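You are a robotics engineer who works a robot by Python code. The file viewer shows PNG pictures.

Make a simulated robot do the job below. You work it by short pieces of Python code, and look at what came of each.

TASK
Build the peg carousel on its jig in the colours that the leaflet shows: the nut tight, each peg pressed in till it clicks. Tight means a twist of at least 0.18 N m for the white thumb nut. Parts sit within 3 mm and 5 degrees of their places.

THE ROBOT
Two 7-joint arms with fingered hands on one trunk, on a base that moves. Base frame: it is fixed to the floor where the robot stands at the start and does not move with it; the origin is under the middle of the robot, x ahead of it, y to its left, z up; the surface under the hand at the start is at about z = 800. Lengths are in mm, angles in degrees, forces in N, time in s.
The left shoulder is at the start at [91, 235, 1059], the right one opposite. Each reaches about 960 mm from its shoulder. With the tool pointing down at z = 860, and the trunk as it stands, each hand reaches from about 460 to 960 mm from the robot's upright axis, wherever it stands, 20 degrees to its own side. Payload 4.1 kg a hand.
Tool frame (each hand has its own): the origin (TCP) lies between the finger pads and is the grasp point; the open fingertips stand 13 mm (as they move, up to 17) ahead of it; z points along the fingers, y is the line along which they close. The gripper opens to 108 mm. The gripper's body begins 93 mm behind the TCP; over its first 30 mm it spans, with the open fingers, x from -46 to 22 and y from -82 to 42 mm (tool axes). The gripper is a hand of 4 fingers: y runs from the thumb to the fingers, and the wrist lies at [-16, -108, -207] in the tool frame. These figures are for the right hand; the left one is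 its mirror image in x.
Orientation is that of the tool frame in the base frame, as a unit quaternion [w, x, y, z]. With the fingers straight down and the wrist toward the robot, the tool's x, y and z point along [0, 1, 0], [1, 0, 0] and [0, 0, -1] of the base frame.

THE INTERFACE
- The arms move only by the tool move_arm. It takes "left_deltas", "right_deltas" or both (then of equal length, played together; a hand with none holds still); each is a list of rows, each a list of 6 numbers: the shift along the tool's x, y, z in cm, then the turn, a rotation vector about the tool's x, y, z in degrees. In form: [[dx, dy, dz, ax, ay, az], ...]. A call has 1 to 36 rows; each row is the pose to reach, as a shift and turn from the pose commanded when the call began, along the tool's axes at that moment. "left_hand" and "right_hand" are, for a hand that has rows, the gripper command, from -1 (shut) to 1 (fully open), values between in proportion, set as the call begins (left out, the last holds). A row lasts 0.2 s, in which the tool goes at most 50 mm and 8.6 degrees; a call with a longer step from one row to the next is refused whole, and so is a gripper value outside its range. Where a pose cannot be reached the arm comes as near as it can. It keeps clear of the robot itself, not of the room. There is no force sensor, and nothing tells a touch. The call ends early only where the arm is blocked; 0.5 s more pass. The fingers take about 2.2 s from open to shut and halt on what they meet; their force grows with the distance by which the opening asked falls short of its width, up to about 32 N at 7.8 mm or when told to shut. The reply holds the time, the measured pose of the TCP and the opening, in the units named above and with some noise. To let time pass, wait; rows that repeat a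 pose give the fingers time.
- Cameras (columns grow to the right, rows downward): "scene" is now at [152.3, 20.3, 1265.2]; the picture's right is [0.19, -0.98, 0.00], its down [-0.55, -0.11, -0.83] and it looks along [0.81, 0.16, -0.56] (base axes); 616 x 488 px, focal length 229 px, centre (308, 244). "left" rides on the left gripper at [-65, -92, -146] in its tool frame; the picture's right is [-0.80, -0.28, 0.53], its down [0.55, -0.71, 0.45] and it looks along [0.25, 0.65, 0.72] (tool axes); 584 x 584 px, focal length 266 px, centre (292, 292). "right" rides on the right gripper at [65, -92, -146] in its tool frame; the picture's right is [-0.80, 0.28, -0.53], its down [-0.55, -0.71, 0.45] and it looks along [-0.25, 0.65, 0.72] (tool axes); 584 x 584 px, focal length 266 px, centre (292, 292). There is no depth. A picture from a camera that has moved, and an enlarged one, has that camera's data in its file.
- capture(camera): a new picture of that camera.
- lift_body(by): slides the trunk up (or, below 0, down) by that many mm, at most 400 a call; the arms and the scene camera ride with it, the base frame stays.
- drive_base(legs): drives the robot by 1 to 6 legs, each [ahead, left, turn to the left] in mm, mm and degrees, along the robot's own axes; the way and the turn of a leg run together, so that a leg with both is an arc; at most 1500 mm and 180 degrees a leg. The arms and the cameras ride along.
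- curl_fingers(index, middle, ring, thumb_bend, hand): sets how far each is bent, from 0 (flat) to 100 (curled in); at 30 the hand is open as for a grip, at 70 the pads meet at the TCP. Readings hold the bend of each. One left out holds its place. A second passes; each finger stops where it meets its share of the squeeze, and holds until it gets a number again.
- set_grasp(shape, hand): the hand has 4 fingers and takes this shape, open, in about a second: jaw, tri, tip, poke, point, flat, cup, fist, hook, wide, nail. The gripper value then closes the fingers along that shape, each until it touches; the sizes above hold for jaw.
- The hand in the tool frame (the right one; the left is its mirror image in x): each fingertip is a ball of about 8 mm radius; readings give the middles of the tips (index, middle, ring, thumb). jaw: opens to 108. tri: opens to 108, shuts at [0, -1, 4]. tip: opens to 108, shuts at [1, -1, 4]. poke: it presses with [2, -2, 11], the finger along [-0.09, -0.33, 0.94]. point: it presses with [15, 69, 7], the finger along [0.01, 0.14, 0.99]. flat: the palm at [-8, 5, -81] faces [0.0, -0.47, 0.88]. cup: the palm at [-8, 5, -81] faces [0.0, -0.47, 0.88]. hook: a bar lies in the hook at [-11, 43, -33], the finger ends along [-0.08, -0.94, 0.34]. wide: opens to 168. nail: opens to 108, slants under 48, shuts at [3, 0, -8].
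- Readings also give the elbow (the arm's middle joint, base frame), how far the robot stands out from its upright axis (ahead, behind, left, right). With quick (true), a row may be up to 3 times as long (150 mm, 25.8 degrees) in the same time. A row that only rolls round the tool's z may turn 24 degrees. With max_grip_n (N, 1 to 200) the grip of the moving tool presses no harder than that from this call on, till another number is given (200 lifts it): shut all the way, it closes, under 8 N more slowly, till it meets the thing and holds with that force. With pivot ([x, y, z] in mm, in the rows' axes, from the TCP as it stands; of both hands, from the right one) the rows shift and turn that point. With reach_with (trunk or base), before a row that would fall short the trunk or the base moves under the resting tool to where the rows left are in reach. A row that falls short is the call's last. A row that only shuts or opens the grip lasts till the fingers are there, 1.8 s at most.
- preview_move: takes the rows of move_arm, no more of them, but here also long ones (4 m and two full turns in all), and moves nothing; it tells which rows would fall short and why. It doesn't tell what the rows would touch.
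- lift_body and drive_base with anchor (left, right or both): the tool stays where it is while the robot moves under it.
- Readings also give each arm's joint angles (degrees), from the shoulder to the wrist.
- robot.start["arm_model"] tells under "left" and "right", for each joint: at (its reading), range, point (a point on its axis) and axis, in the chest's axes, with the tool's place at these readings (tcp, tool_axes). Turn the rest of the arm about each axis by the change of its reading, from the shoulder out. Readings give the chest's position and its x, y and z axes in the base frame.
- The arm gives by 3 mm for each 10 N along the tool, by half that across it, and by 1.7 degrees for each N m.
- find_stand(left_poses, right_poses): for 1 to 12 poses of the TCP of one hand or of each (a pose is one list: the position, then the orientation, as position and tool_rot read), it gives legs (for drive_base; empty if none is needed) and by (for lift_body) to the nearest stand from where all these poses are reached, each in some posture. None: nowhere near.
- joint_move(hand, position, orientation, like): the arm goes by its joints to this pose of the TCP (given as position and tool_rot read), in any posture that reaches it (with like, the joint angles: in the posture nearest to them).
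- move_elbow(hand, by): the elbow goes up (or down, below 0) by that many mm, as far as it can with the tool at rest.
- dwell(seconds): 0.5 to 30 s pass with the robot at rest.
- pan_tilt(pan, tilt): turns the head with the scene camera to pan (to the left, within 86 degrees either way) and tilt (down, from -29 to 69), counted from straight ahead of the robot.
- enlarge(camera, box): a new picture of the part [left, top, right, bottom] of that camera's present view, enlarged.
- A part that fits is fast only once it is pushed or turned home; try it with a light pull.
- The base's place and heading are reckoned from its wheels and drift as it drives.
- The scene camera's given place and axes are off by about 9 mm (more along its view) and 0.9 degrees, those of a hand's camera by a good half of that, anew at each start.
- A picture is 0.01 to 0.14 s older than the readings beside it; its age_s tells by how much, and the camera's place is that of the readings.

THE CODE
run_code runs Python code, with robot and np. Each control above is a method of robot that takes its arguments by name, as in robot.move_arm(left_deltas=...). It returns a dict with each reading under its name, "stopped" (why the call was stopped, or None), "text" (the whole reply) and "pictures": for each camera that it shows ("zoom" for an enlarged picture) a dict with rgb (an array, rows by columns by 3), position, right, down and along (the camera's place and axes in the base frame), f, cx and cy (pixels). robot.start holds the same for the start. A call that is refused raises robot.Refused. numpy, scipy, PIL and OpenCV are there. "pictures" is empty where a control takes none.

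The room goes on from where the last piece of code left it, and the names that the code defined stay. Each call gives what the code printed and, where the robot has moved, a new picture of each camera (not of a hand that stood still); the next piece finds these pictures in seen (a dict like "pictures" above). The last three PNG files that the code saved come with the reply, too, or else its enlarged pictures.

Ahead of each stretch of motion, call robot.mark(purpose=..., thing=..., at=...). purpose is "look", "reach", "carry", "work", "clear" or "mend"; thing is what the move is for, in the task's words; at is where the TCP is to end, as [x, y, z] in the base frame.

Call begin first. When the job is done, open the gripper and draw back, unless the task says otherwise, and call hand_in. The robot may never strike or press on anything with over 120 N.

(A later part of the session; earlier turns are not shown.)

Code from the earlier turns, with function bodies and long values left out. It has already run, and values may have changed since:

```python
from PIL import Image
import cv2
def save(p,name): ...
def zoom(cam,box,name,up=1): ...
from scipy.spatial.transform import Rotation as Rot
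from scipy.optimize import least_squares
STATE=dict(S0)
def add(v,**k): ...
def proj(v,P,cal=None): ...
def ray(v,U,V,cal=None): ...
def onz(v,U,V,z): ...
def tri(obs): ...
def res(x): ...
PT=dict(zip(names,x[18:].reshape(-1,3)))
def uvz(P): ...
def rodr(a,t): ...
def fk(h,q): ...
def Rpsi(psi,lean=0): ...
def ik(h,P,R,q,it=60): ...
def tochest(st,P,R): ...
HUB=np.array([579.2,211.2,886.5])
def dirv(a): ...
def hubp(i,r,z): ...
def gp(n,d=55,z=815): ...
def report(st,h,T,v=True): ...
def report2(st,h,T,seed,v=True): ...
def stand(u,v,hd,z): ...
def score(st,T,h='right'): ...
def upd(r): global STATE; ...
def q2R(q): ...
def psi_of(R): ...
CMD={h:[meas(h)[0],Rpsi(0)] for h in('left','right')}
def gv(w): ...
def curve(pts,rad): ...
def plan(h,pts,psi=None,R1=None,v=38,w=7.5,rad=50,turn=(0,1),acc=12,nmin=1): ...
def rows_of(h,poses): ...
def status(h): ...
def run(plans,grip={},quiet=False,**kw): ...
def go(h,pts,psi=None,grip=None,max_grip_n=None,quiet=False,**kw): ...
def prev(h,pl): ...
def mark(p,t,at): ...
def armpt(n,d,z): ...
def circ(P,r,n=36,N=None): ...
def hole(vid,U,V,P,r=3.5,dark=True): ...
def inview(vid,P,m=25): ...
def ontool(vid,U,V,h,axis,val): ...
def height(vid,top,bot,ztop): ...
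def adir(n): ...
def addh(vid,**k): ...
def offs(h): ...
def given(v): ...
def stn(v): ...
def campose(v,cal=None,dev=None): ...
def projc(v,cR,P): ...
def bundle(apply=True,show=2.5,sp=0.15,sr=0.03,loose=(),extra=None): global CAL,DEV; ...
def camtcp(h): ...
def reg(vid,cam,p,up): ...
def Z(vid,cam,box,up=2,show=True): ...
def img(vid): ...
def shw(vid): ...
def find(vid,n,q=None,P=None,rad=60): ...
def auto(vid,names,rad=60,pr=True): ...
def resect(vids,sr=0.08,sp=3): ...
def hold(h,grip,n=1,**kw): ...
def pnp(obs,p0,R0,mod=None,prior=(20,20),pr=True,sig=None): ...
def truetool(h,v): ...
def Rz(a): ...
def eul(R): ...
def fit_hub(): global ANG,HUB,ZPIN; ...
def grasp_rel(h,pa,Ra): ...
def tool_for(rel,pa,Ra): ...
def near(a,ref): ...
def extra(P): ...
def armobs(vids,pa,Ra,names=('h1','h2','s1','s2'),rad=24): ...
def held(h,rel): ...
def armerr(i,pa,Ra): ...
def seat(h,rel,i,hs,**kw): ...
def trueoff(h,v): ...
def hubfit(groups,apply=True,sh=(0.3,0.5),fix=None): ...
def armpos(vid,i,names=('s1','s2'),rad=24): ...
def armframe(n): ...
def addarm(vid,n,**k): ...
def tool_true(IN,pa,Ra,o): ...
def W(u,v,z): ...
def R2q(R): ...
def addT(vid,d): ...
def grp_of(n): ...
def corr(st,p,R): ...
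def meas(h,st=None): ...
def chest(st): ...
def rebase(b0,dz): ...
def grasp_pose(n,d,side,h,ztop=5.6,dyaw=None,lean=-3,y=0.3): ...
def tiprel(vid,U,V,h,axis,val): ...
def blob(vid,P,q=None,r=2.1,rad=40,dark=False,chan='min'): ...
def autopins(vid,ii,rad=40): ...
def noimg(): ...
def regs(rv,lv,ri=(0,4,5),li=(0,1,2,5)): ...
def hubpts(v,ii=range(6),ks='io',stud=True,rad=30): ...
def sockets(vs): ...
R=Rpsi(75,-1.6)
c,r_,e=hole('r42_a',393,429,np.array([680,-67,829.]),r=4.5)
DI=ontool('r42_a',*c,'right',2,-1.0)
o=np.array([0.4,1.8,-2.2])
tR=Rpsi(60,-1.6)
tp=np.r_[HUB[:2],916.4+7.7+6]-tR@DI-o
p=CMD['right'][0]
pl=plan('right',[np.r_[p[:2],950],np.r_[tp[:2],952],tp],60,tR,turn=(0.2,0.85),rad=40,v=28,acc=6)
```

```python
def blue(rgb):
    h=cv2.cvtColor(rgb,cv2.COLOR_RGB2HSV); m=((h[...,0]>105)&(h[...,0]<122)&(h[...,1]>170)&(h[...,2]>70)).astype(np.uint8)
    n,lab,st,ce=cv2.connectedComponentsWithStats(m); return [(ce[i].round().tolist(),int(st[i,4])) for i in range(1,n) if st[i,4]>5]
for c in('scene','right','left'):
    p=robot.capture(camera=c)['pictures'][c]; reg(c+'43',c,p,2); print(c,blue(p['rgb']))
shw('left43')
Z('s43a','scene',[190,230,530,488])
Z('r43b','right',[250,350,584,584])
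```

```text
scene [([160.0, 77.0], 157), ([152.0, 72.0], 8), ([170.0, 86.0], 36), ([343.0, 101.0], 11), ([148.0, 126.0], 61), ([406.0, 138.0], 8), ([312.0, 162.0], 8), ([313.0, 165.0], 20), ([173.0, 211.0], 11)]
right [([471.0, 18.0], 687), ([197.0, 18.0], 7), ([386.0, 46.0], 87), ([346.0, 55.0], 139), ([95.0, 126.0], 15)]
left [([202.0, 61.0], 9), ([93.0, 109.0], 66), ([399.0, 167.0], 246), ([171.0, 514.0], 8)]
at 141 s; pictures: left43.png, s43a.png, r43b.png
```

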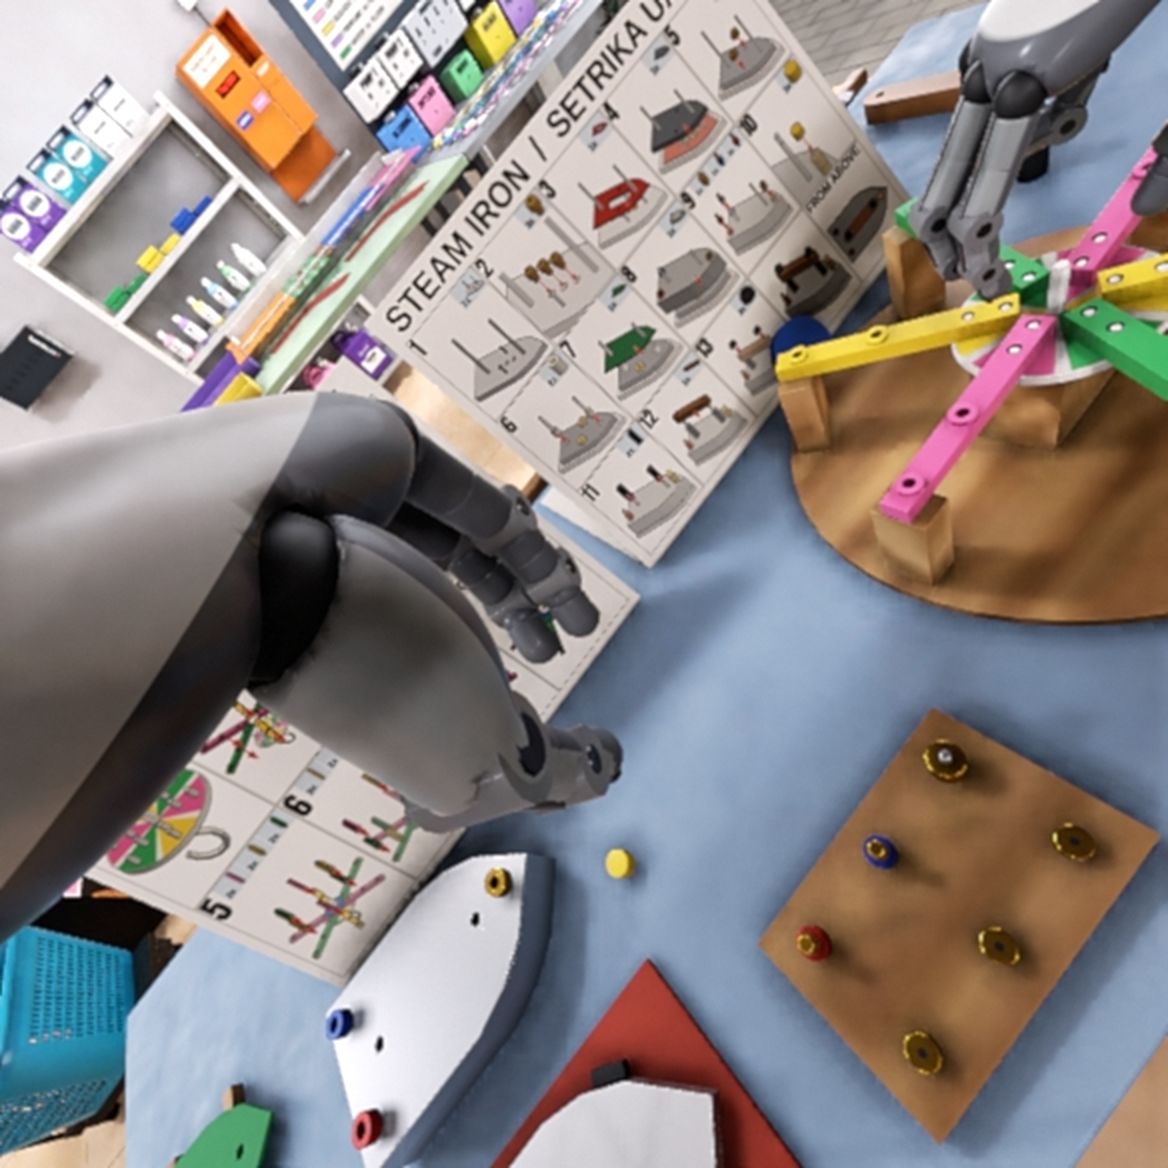

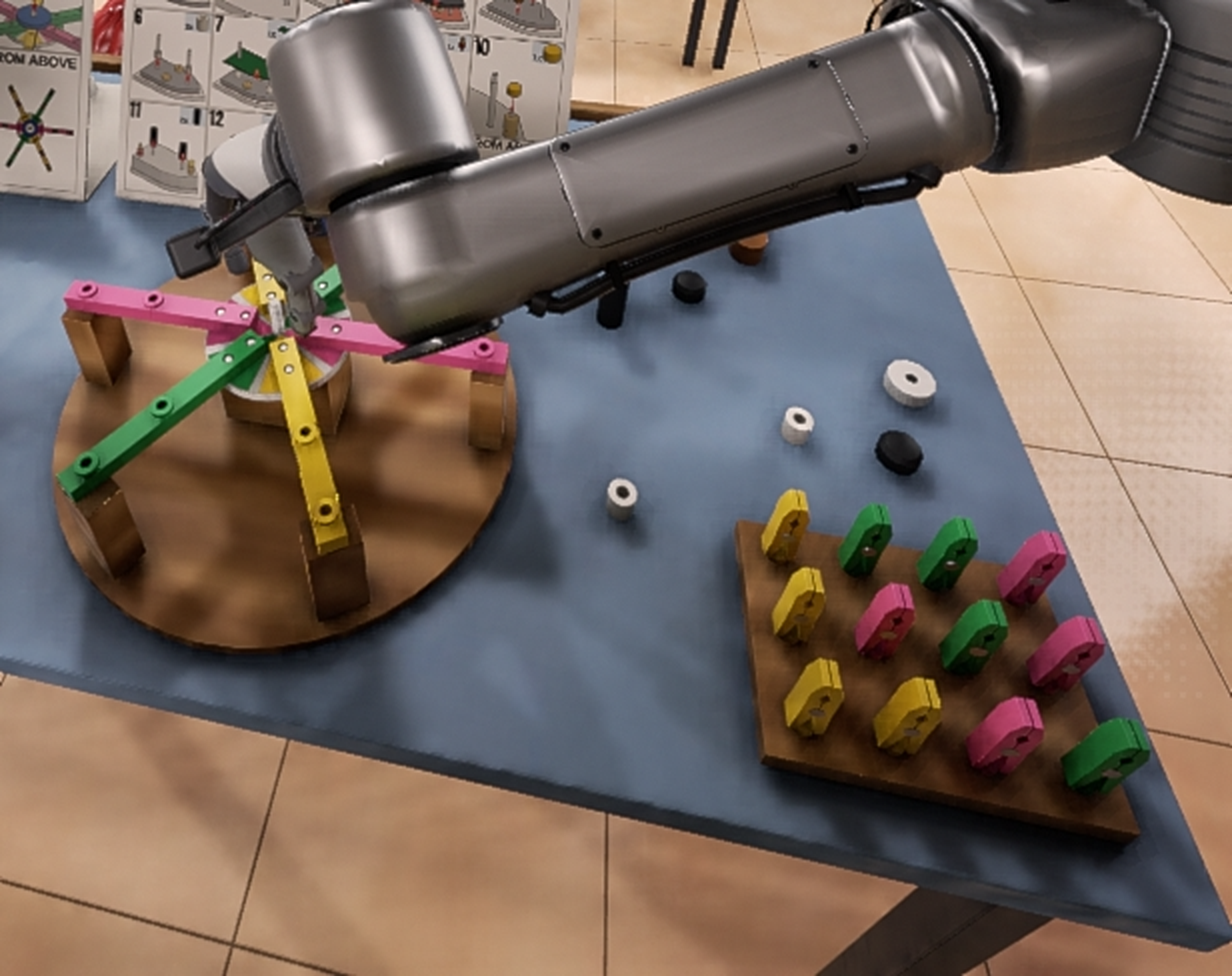

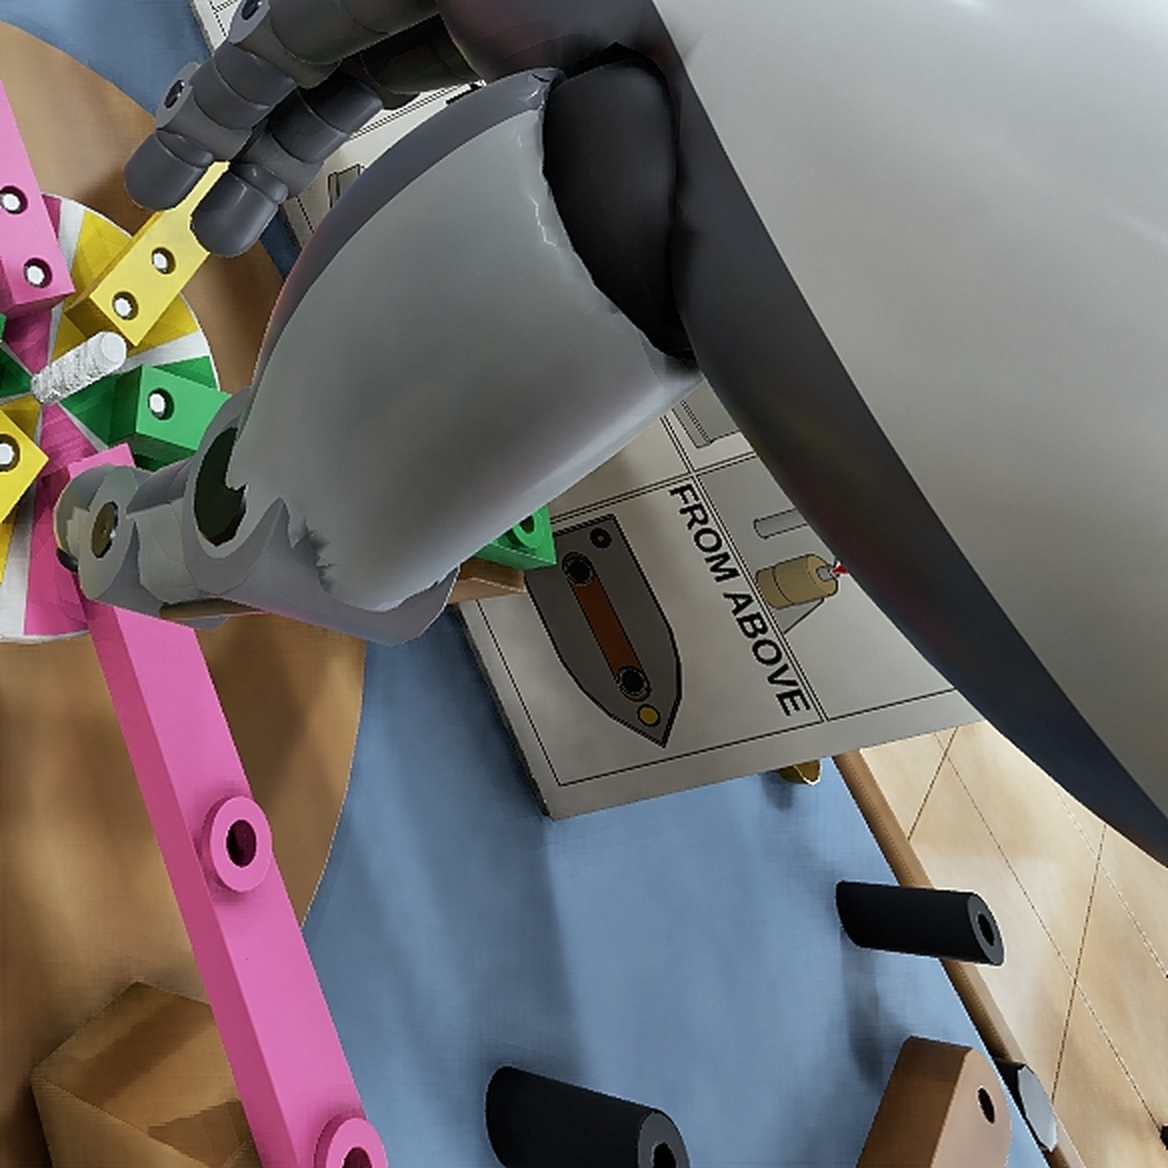

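```python
Z('l43d','left',[360,125,458,223])
for q in [(560,500)]: print(uvz(onz('l43d',470,540,830)))
```

```text
[810.37  57.34 830.  ]
at 141 s; pictures: l43d.png
```

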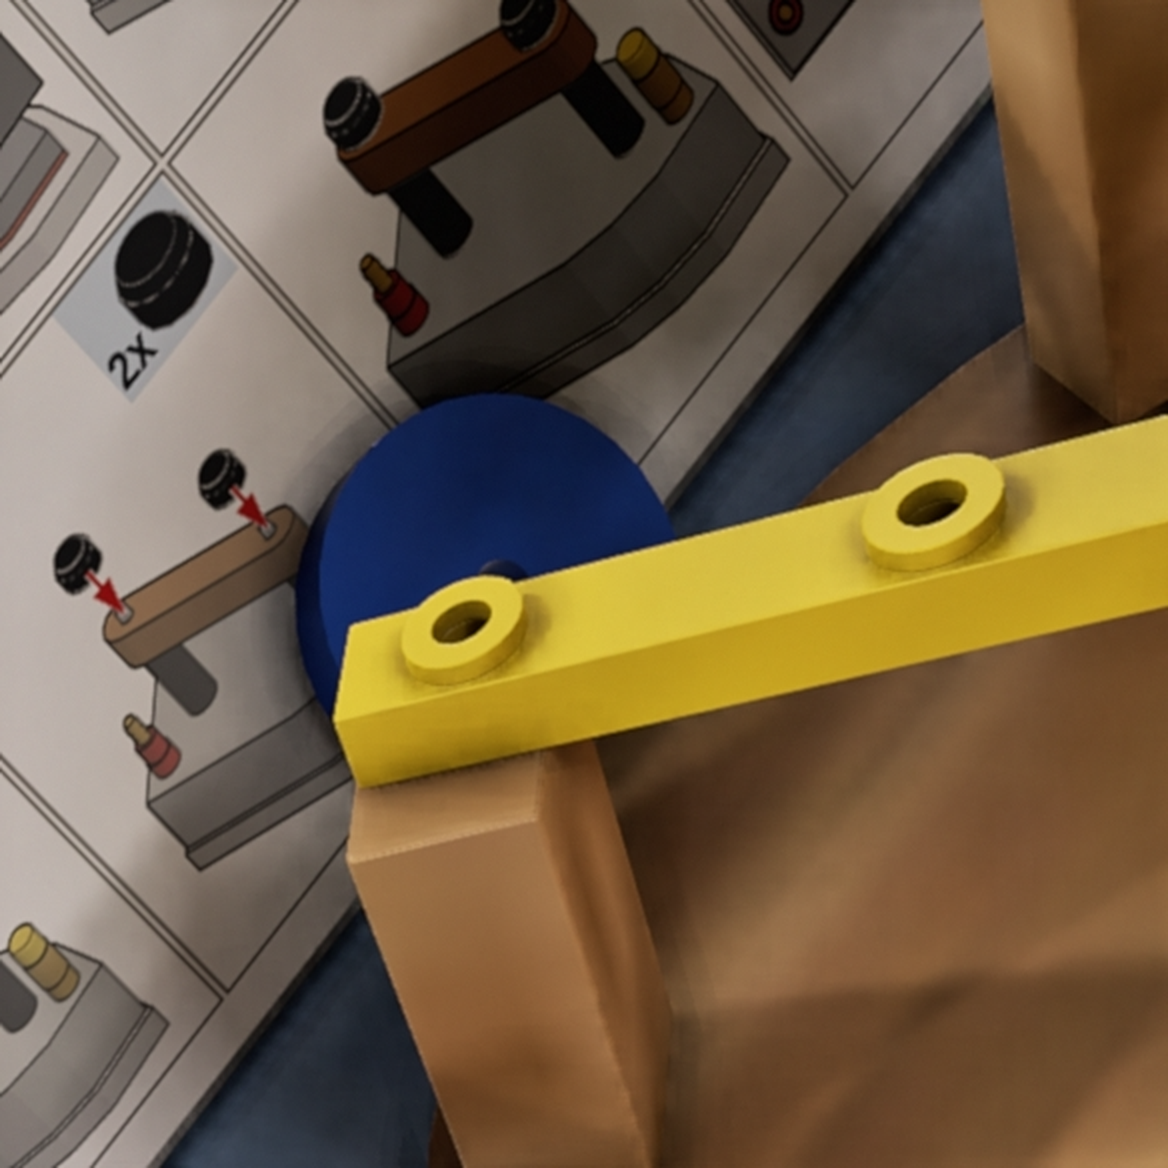

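```python
hubpts('l43'); hubpts('r43_a',rad=44); hubfit([['r43_a'],['l43']]); print(trueoff('right','r43_a'))
def nrm(tilt,az): # normal leaning from straight up toward the robot by tilt, turned by az
    return Rz(13.7+az)@np.array([-np.sin(np.radians(tilt)),0,np.cos(np.radians(tilt))])
def discfit(rim,holes,x0,prior=None,Rr=29.05):
    """rim: (view,U,V,depth below the front face); holes: (view,U,V) middles of the hole's mouth"""
    def res(x):
        C=x[:3]; n=nrm(x[3],x[4]); r=[]
        for v,U,V,dz in rim:
            c,d=ray(v,U,V); P=c+d*((C-dz*n-c)@n)/(d@n); r.append((np.linalg.norm(P-C+dz*n)-Rr)/0.15)
        for v,U,V in holes: r+=list((proj(v,C)-[U,V])/1.0)
        if prior: r+=prior(x,C,n)
        return np.array(r)
    s=least_squares(res,x0,loss='soft_l1',f_scale=2); x=s.x; n=nrm(x[3],x[4])
    print('centre',x[:3],uvz(x[:3]),'tilt',x[3].round(1),'az',x[4].round(1),'rms',np.sqrt(np.mean(s.fun**2)).round(2),'sd',np.sqrt(np.diag(np.linalg.pinv(s.jac.T@s.jac))))
    return x
def onTable(x,C,n): return [(C[2]-7.7*n[2]-29.05*np.sin(np.radians(x[3]))-806.65)/0.4]
rim=[('l43d',*q,0) for q in [(320,590),(330,520),(365,455),(420,411),(495,393),(560,405),(620,447),(660,500),(676,538),(333,680),(322,640)]]+[('l43d',*q,7.7) for q in [(296,590),(303,545),(303,650),(318,695)]]
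xd=discfit(rim,[],np.r_[W(797,60,832),47,0],onTable)
n=nrm(*xd[3:]); up_=np.cross(n,np.cross([0,0,1],n)); up_/=np.linalg.norm(up_)
print('top back edge',uvz(xd[:3]-7.7*n+29*up_),'bottom front',uvz(xd[:3]-29*up_), 'leaflet u at that height',801.7+(xd[2]-7.7*n[2]+29*up_[2]-806.7)/1.83)
for n_ in('b0a','b0b','b0c','b0d','S0o','S1o'): print(n_,uvz(PT[n_]))
noimg()
```

```text
l43 12 points
r43_a 10 points
hub shift [-0.04 -0.02  0.03] rms 0.38565402940307936 {('right', 141.4): array([ 1.36,  0.6 , -1.11,  0.02, -0.01, -0.01]), ('left', 141.4): array([ 0.59,  0.24, -1.48,  0.04,  0.  ,  0.02])}
[ 0.55  1.33 -3.97]
centre [754.49 257.73 834.11] [794.06  71.7  834.11] tilt 52.1 az 1.0 rms 2.75 sd [0.56 0.38 0.44 0.59 0.64]
top back edge [817.96  72.12 852.25] bottom front [776.24  71.39 811.23] leaflet u at that height 826.5903153975777
b0a [738.35  14.64 886.68]
b0b [757.05   3.92 886.69]
b0c [741.75 -23.46 886.72]
b0d [723.32 -12.27 886.68]
S0o [735.87  -4.46 901.68]
S1o [738.33 134.99 901.68]
at 141 s; pictures: none.png
```

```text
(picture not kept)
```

```python
for c in ['scene','left','right']:
    p=robot.capture(camera=c)['pictures'][c]
    Image.fromarray(p['rgb']).resize((p['rgb'].shape[1]*2,p['rgb'].shape[0]*2),Image.LANCZOS).save(c+'_now.png')
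status('right'); status('left')
print(STATE)
```

```text
right t 141.4 at [579.5 210.8 928.4] off [-0.84  0.7  -2.89] rot off [-0.35 -0.19  0.09] w 53.2 q [ 96.  23. -86. 117.  52. -64.  79.] stop None
left t 141.4 at [ 491.6  525.  1041. ] off [-0.6 -0.9  1.3] rot off [-0.09 -0.07  0.  ] w 33.1 q [ 110.  120. -102.  119.  110.  -56.   -6.] stop None
{'stopped': None, 'text': 'clock: 0.0\nleft_position: [566.7, 383.8, 1183.3]\nleft_tool_rot: [-0.001, 0.707, 0.707, 0.0]\nleft_gripper_width: 107.8\nleft_shape: jaw\nleft_bend: [30.0, 30.0, 30.0, 30.0]\nleft_fingertips: [[-8.7, 61.2, 3.6], [9.3, 62.3, 4.5], [27.8, 61.8, -0.2], [6.8, -61.0, 1.5]]\nleft_joint angles: [74.4, 76.8, -17.8, 110.0, 85.1, -110.4, 45.6]\nleft_elbow: [290.9, 554.5, 1129.1]\nright_position: [511.5, -119.3, 1125.6]\nright_tool_rot: [0.001, 0.707, 0.707, -0.001]\nright_gripper_width: 107.9\nright_shape: jaw\nright_bend: [30.0, 30.0, 30.0, 30.0]\nright_fingertips: [[9.1, 61.4, 4.6], [-10.8, 62.3, 3.9], [-28.2, 61.8, -0.3], [-6.4, -61.3, 1.9]]\nright_joint angles: [98.9, 59.5, -44.9, 108.2, -96.5, 107.3, -112.7]\nright_elbow: [383.3, -443.6, 1205.5]\ntrunk travel left (down, up): [-550.0, 390.0]\nrobot x, y, heading: [4.3, 4.0, 0.0]\nstands out: [649.0, 289.0, 636.0, 518.0]\nchest position: [3.6, 1.6, 1043.6]\nchest axes: [[1.0, 0.0, -0.0038], [0.0, 1.0, -0.0008], [0.0038, 0.0008, 1.0]]\nhead pan, tilt: [11.2, 33.9]', 'clock': 141.4, 'left_position': [491.6, 525.0, 1041.0], 'left_tool_rot': [0.001, 0.767, 0.641, 0.0], 'left_gripper_width': 33.1, 'left_shape': 'tri', 'left_bend': [58.0, 58.0, 95.0, 58.0], 'left_fingertips': [[-9.3, 24.1, 4.1], [8.7, 24.2, 4.3], [27.5, -7.5, -59.3], [1.8, -25.6, 2.7]], 'left_joint angles': [110.1, 119.6, -102.5, 118.7, 109.7, -56.0, -6.3], 'left_elbow': [46.8, 490.4, 1229.5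], 'right_position': [579.5, 210.8, 928.4], 'right_tool_rot': [0.006, 0.258, 0.966, 0.011], 'right_gripper_width': 53.2, 'right_shape': 'tri', 'right_bend': [50.0, 49.0, 95.0, 50.0], 'right_fingertips': [[8.5, 35.1, 5.3], [-8.8, 35.4, 4.9], [-27.0, -7.9, -60.7], [-2.7, -34.6, 3.9]], 'right_joint angles': [95.5, 23.0, -85.6, 116.6, 51.6, -63.9, 79.1], 'right_elbow': [656.6, -220.0, 1176.1], 'trunk travel left (down, up)': [-621.0, 319.0], 'robot x, y, heading': [139.9, -102.0, 13.4], 'stands out': [559.0, 289.0, 678.0, 312.0], 'chest position': [146.7, -101.4, 1110.7], 'chest axes': [[0.9728, 0.2317, -0.0032], [-0.2317, 0.9728, -0.0026], [0.0025, 0.0033, 1.0]], 'head pan, tilt': [11.2, 33.9], 'pictures': {'scene': {'position': array([ 152.3,   20.3, 1265.2]), 'right': array([ 0.19, -0.98,  0.  ]), 'down': array([-0.55, -0.11, -0.83]), 'along': array([ 0.81,  0.16, -0.56]), 'f': 229.4, 'cx': 308.0, 'cy': 244.0, 'age_s': 0.03, 'rgb': array([[[ 64,  58,  55],
        [ 66,  59,  56],
        [ 64,  58,  54],
        ...,
        [ 33,  28,  27],
        [ 32,  27,  26],
        [ 31,  28,  26]],

       [[ 64,  57,  55],
        [ 61,  55,  52],
        [ 62,  55,  52],
        ...,
        [ 33,  28,  27],
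        [ 31,  26,  26],
        [ 32,  27,  26]],

       [[ 64,  57,  54],
        [ 62,  56,  53],
        [ 59,  52,  50],
        ...,
        [ 31,  27,  25],
        [ 31,  26,  25],
        [ 31,  26,  24]],

       ...,

       [[ 94,  87,  85],
        [ 93,  86,  84],
        [ 94,  86,  82],
        ...,
        [159, 120,  92],
        [158, 120,  92],
        [159, 120,  92]],

       [[ 93,  85,  84],
        [ 92,  85,  83],
        [ 93,  85,  82],
        ...,
        [157, 119,  90],
        [158, 119,  90],
        [157, 118,  90]],

       [[ 94,  86,  85],
        [ 92,  85,  83],
        [ 92,  85,  81],
        ...,
        [156, 118,  89],
        [157, 118,  89],
        [155, 116,  88]]], shape=(488, 616, 3), dtype=uint8)}, 'right': {'position': array([ 418.8,  -53.7, 1272.1]), 'right': array([ 0.28, -0.8 ,  0.53]), 'down': array([-0.71, -0.55, -0.45]), 'along': array([ 0.65, -0.25, -0.72]), 'f': 266.5, 'cx': 292.0, 'cy': 292.0, 'age_s': 0.03, 'rgb': array([[[157, 157, 154],
        [159, 159, 156],
        [156, 156, 154],
        ...,
        [159, 165, 174],
        [159, 166, 175],
        [160, 167, 175]],

       [[131, 131, 128],
        [163, 163, 161],
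        [159, 159, 156],
        ...,
        [158, 164, 172],
        [159, 166, 174],
        [158, 166, 173]],

       [[ 89,  89,  86],
        [114, 113, 110],
        [168, 168, 165],
        ...,
        [158, 165, 172],
        [158, 165, 172],
        [159, 166, 174]],

       ...,

       [[ 13,  14,  14],
        [ 13,  14,  15],
        [ 13,  13,  15],
        ...,
        [121,  90,  55],
        [113,  81,  47],
        [123,  90,  57]],

       [[ 12,  13,  14],
        [ 13,  14,  15],
        [ 13,  14,  15],
        ...,
        [125,  94,  60],
        [115,  83,  50],
        [121,  88,  55]],

       [[ 15,  16,  17],
        [ 12,  13,  14],
        [ 15,  15,  16],
        ...,
        [128,  96,  61],
        [119,  87,  54],
        [120,  88,  55]]], shape=(584, 584, 3), dtype=uint8)}, 'left': {'position': array([ 475.1,  318.8, 1329.2]), 'right': array([-0.28, -0.8 , -0.53]), 'down': array([-0.71,  0.55, -0.45]), 'along': array([ 0.65,  0.25, -0.72]), 'f': 266.5, 'cx': 292.0, 'cy': 292.0, 'age_s': 0.037, 'rgb': array([[[ 57, 152, 203],
        [ 57, 150, 201],
        [ 58, 150, 200],
        ...,
        [150, 141, 135],
        [149, 141, 134],
        [149, 142, 134]],

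       [[ 57, 151, 201],
        [ 58, 151, 201],
        [ 59, 150, 199],
        ...,
        [150, 141, 135],
        [151, 143, 136],
        [151, 144, 136]],

       [[ 58, 151, 201],
        [ 58, 150, 200],
        [ 62, 150, 199],
        ...,
        [153, 145, 138],
        [152, 144, 137],
        [154, 147, 140]],

       ...,

       [[210, 188, 167],
        [216, 193, 174],
        [216, 195, 181],
        ...,
        [169, 136, 108],
        [169, 135, 106],
        [169, 134, 105]],

       [[220, 198, 177],
        [218, 197, 178],
        [215, 195, 182],
        ...,
        [168, 135, 107],
        [169, 135, 107],
        [170, 134, 105]],

       [[215, 193, 173],
        [213, 191, 174],
        [203, 184, 172],
        ...,
        [169, 136, 108],
        [170, 137, 107],
        [172, 137, 107]]], shape=(584, 584, 3), dtype=uint8)}}, 'arm_model': {'left': {'at': [74.36, 76.78, -17.78, 110.05, 85.06, -110.38, 45.6], 'range': [[-66.0, 170.0], [-23.0, 147.0], [-147.0, 147.0], [2.0, 144.0], [-164.0, 164.0], [-115.0, 115.0], [-172.0, 172.0]], 'point': [[66.0, 164.8, 0.7], [86.9, 233.7, 16.0], [142.8, 332.9, 30.6], [289.3, 552.0, 88.8], [342.0, 502.5, 172.0], [448.5, 397.6, 351.7], [481.9, 397.6, 308.0]], 'axis': [[0.0011, -0.9551, -0.2963], [0.266, -0.2853, 0.9208], [-0.4869, -0.8642, -0.1271], [0.711, -0.3076, -0.6324], [-0.3098, 0.6704, -0.6743], [-0.5677, -0.6993, -0.4344], [-0.6071, -0.0007, 0.7946]], 'slides': [False, False, False, False, False, False, False], 'tcp': [558.1, 381.6, 145.5], 'tool_axes': [[0.0, 1.0, 0.0009], [1.0, 0.0, 0.0067], [0.0067, 0.0009, -1.0]]}, 'right': {'at': [98.92, 59.48, -44.92, 108.22, -96.51, 107.3, -112.65], 'range': [[-66.0, 170.0], [-23.0, 147.0], [-147.0, 147.0], [2.0, 144.0], [-164.0, 164.0], [-115.0, 115.0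], [-172.0, 172.0]], 'point': [[66.0, -166.5, 0.4], [87.4, -232.7, 24.4], [171.2, -302.7, 60.1], [378.0, -443.0, 161.9], [415.1, -361.0, 225.6], [392.3, -138.2, 292.3], [425.7, -138.1, 248.6]], 'axis': [[-0.0011, -0.9556, 0.2947], [0.1587, -0.2912, -0.9434], [0.7296, -0.6092, 0.3108], [-0.5832, -0.3167, 0.7481], [0.1113, 0.8811, 0.4598], [-0.7333, 0.385, -0.5603], [0.6073, 0.0004, -0.7945]], 'slides': [False, False, False, False, False, False, False], 'tcp': [501.9, -121.9, 86.1], 'tool_axes': [[-0.0004, 1.0, 0.0002], [1.0, 0.0004, 0.0069], [0.0069, 0.0003, -1.0]]}}, "left joints allow a turn about the tool's z of": [170.0, -160.0], "right joints allow a turn about the tool's z of": [110.0, -220.0]}
at 141 s; pictures: scene_now.png, left_now.png, right_now.png
```

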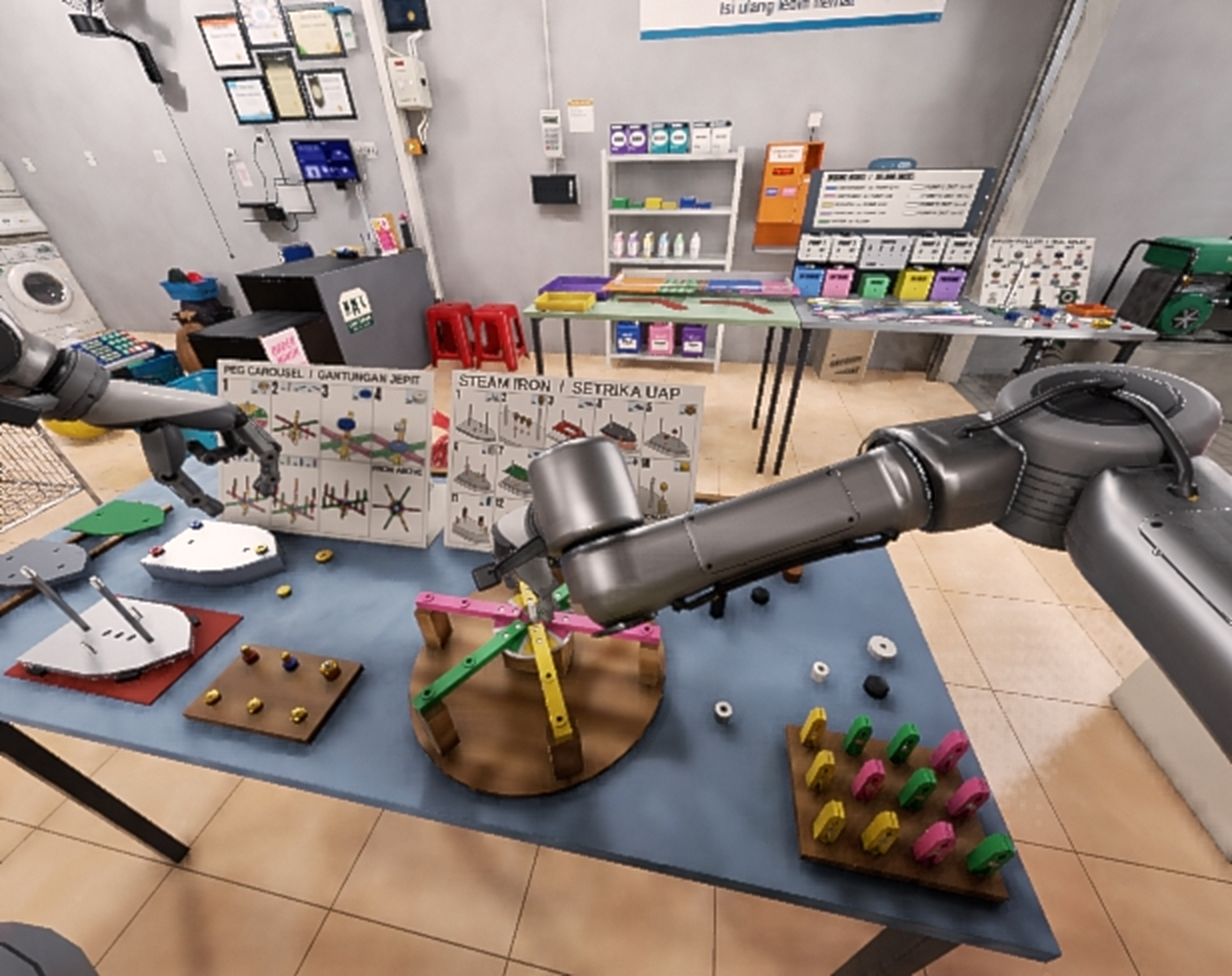

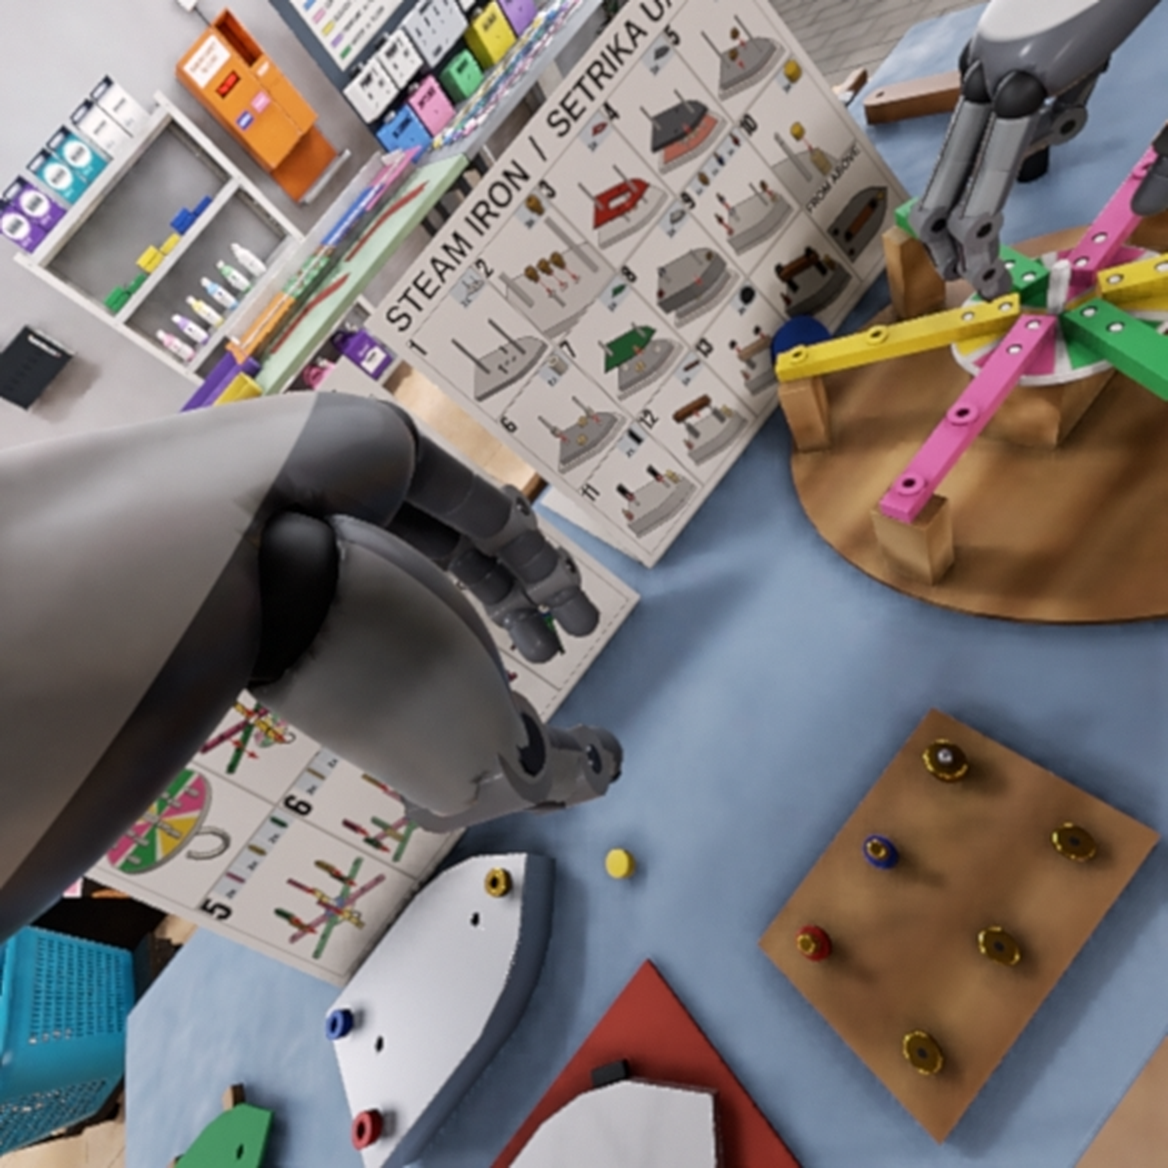

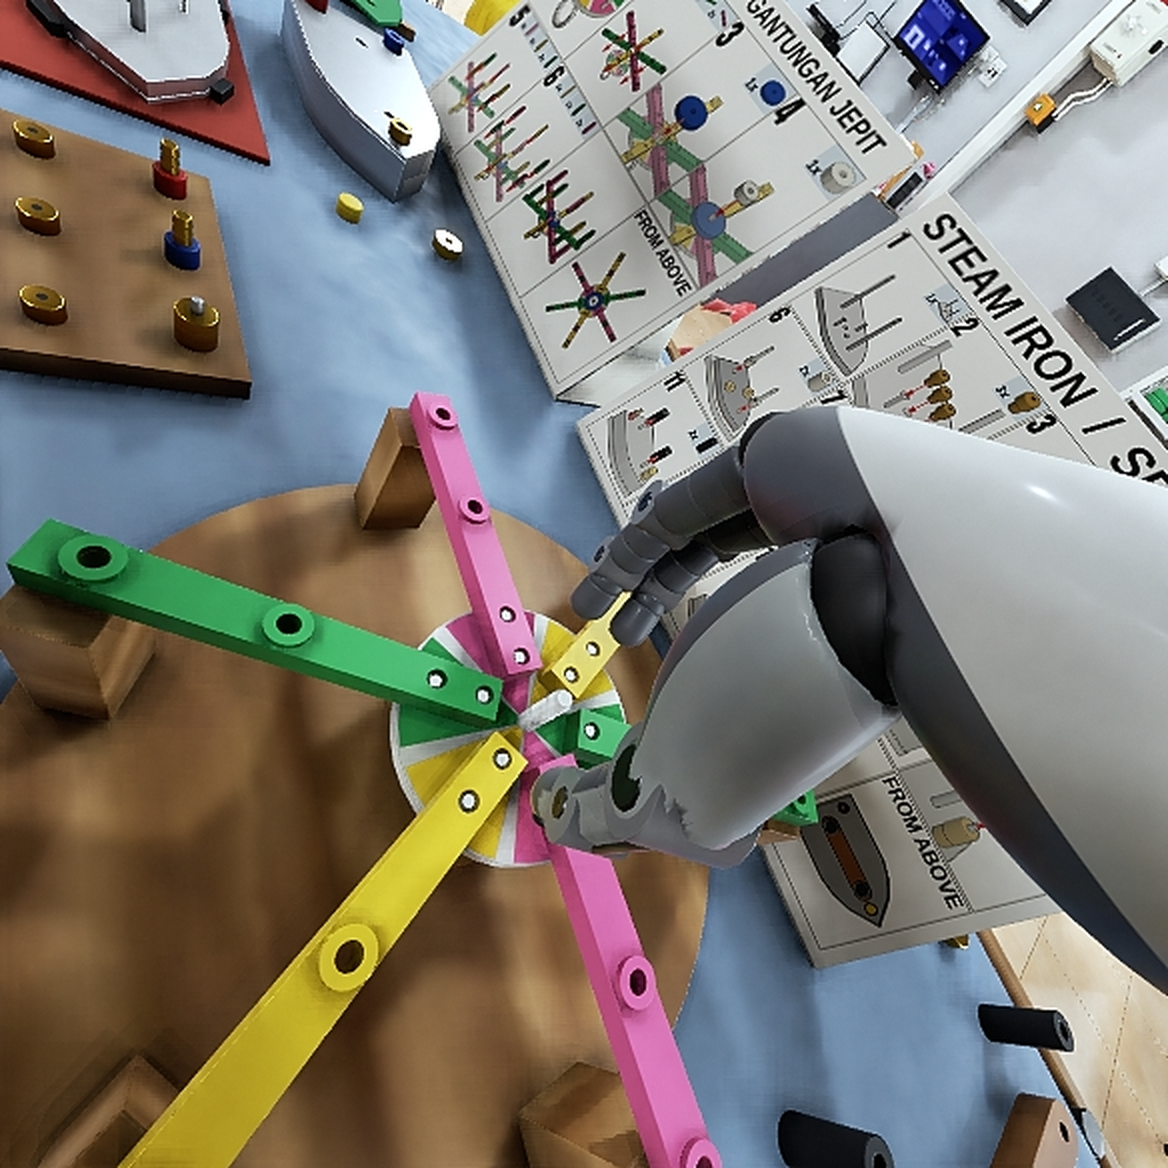

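```python
def Ry(a): return Rot.from_euler('y',a,degrees=True).as_matrix()
def Rx(a): return Rot.from_euler('x',a,degrees=True).as_matrix()
st=(STATE['chest position'][0],STATE['chest position'][1],13.4,STATE['chest position'][2])
q0=np.array(STATE['right_joint angles'])
def chk(P,R,q=None,st=st,h='right'):
    Pc,Rc=tochest(st,np.array(P,float),R); q,err,mg,ps=ik(h,Pc,Rc,q0 if q is None else q); print('err %.1f marg %.0f'%(err,mg),q.round(0),'elbow',ps[3].round(0)); return q
chk(*CMD['right'])
qg=chk(W(773,72,944),Rpsi(97)@Ry(-12)); qg=chk(W(797,72,832),Rpsi(97)@Ry(-12),qg)
for ps_ in (127,97,67,37,7):
    print(ps_,end=' '); chk(HUB+[0,0,35],Rpsi(ps_)@Ry(40),qg)
pl=plan('right',[CMD['right'][0]+[5,0,25],W(773,72,950)],97,R1=Rpsi(97)@Ry(-12),turn=(0.1,1))
prev('right',pl)
```

```text
err 0.0 marg 28 [ 93.  23. -83. 116.  52. -66.  77.] elbow [ 471. -230.   48.]
err 0.0 marg 42 [ 94.  19. -78.  83.  84. -48.  -2.] elbow [ 470. -208.   49.]
err 0.0 marg 36 [ 81.  13. -76.  73.  75. -47.  -9.] elbow [ 464. -190.  -47.]
127 err 0.0 marg 16 [ 86.  -2. -53.  45. 121. -99. -32.] elbow [441. -90. -27.]
97 err 0.0 marg 36 [ 73.  13. -52.  81. 109. -73.   3.] elbow [ 457. -214.  -87.]
67 err 0.0 marg 38 [ 69.  25. -62. 106.  80. -49.  49.] elbow [ 451. -295.  -93.]
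37 err 0.0 marg 25 [ 59.  21. -62. 119.  37. -65.  92.] elbow [ 423. -290. -163.]
7 err 0.0 marg 20 [ 53.   8. -63. 121.  10. -95. 113.] elbow [ 390. -214. -222.]
9 rows; every row is in reach
right fingertips at the last pose, as now bent (base frame): [[723.0, 287.0, 941.0], [740.0, 290.0, 945.0], [749.0, 247.0, 1012.0], [742.0, 219.0, 946.0]]
at 141 s; pictures: scene
```

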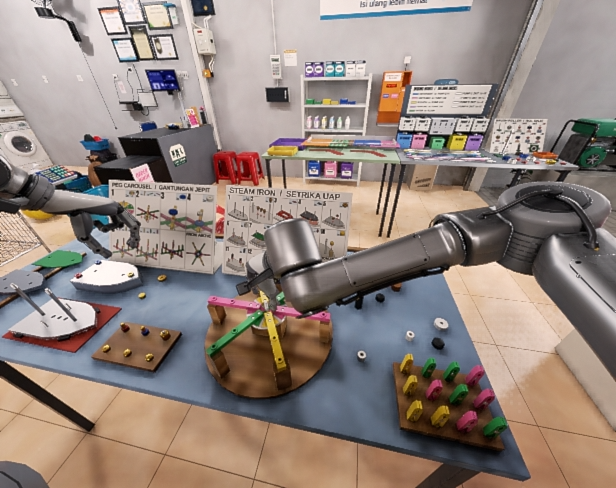

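```python
mark('mend','blue disc',W(797,72,832))
go('right',[CMD['right'][0]+[8,2,32],W(772,70,950)],97,R1=Rpsi(97)@Ry(-12),turn=(0.1,1),grip=gv(80),max_grip_n=200)
upd(robot.set_grasp(shape='tip',hand='right')); status('right'); print(STATE['right_fingertips'],STATE['right_bend'])
for c in ['scene','left','right']:
    p=robot.capture(camera=c)['pictures'][c]; reg('d1'+c[0],c,p,2); shw('d1'+c[0]); print(c,blue(p['rgb']),proj('d1'+c[0],xd[:3])/2)
```

```text
right t 143.5 at [734.8 251.2 948.1] off [ 1.34  0.35 -1.9 ] rot off [ 0.07  0.16 -0.08] w 81.2 q [ 99.  21. -84.  84.  88. -43.   0.] stop None
right t 144.4 at [734.7 251.2 948.4] off [ 1.24  0.35 -1.6 ] rot off [ 0.1  -0.07 -0.19] w 104.0 q [ 99.  21. -84.  84.  88. -43.   0.] stop None
[[-0.1, 57.7, 4.3], [-9.9, -3.3, -49.0], [-27.0, -7.9, -60.7], [-7.2, -61.5, 1.7]] [31.0, 92.0, 95.0, 31.0]
scene [([160.0, 77.0], 169), ([170.0, 86.0], 33), ([343.0, 101.0], 15), ([148.0, 127.0], 59), ([406.0, 138.0], 6), ([313.0, 165.0], 21), ([173.0, 212.0], 13)] [285.74 277.56]
left [([202.0, 61.0], 9), ([93.0, 109.0], 66), ([399.0, 167.0], 262)] [401.96 175.71]
right [([143.0, 59.0], 26), ([403.0, 149.0], 65), ([441.0, 153.0], 49), ([569.0, 235.0], 109), ([578.0, 236.0], 17), ([226.0, 381.0], 2241)] [226.25 374.86]
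at 144 s; pictures: scene, right, d1s.png, d1l.png, d1r.png
```

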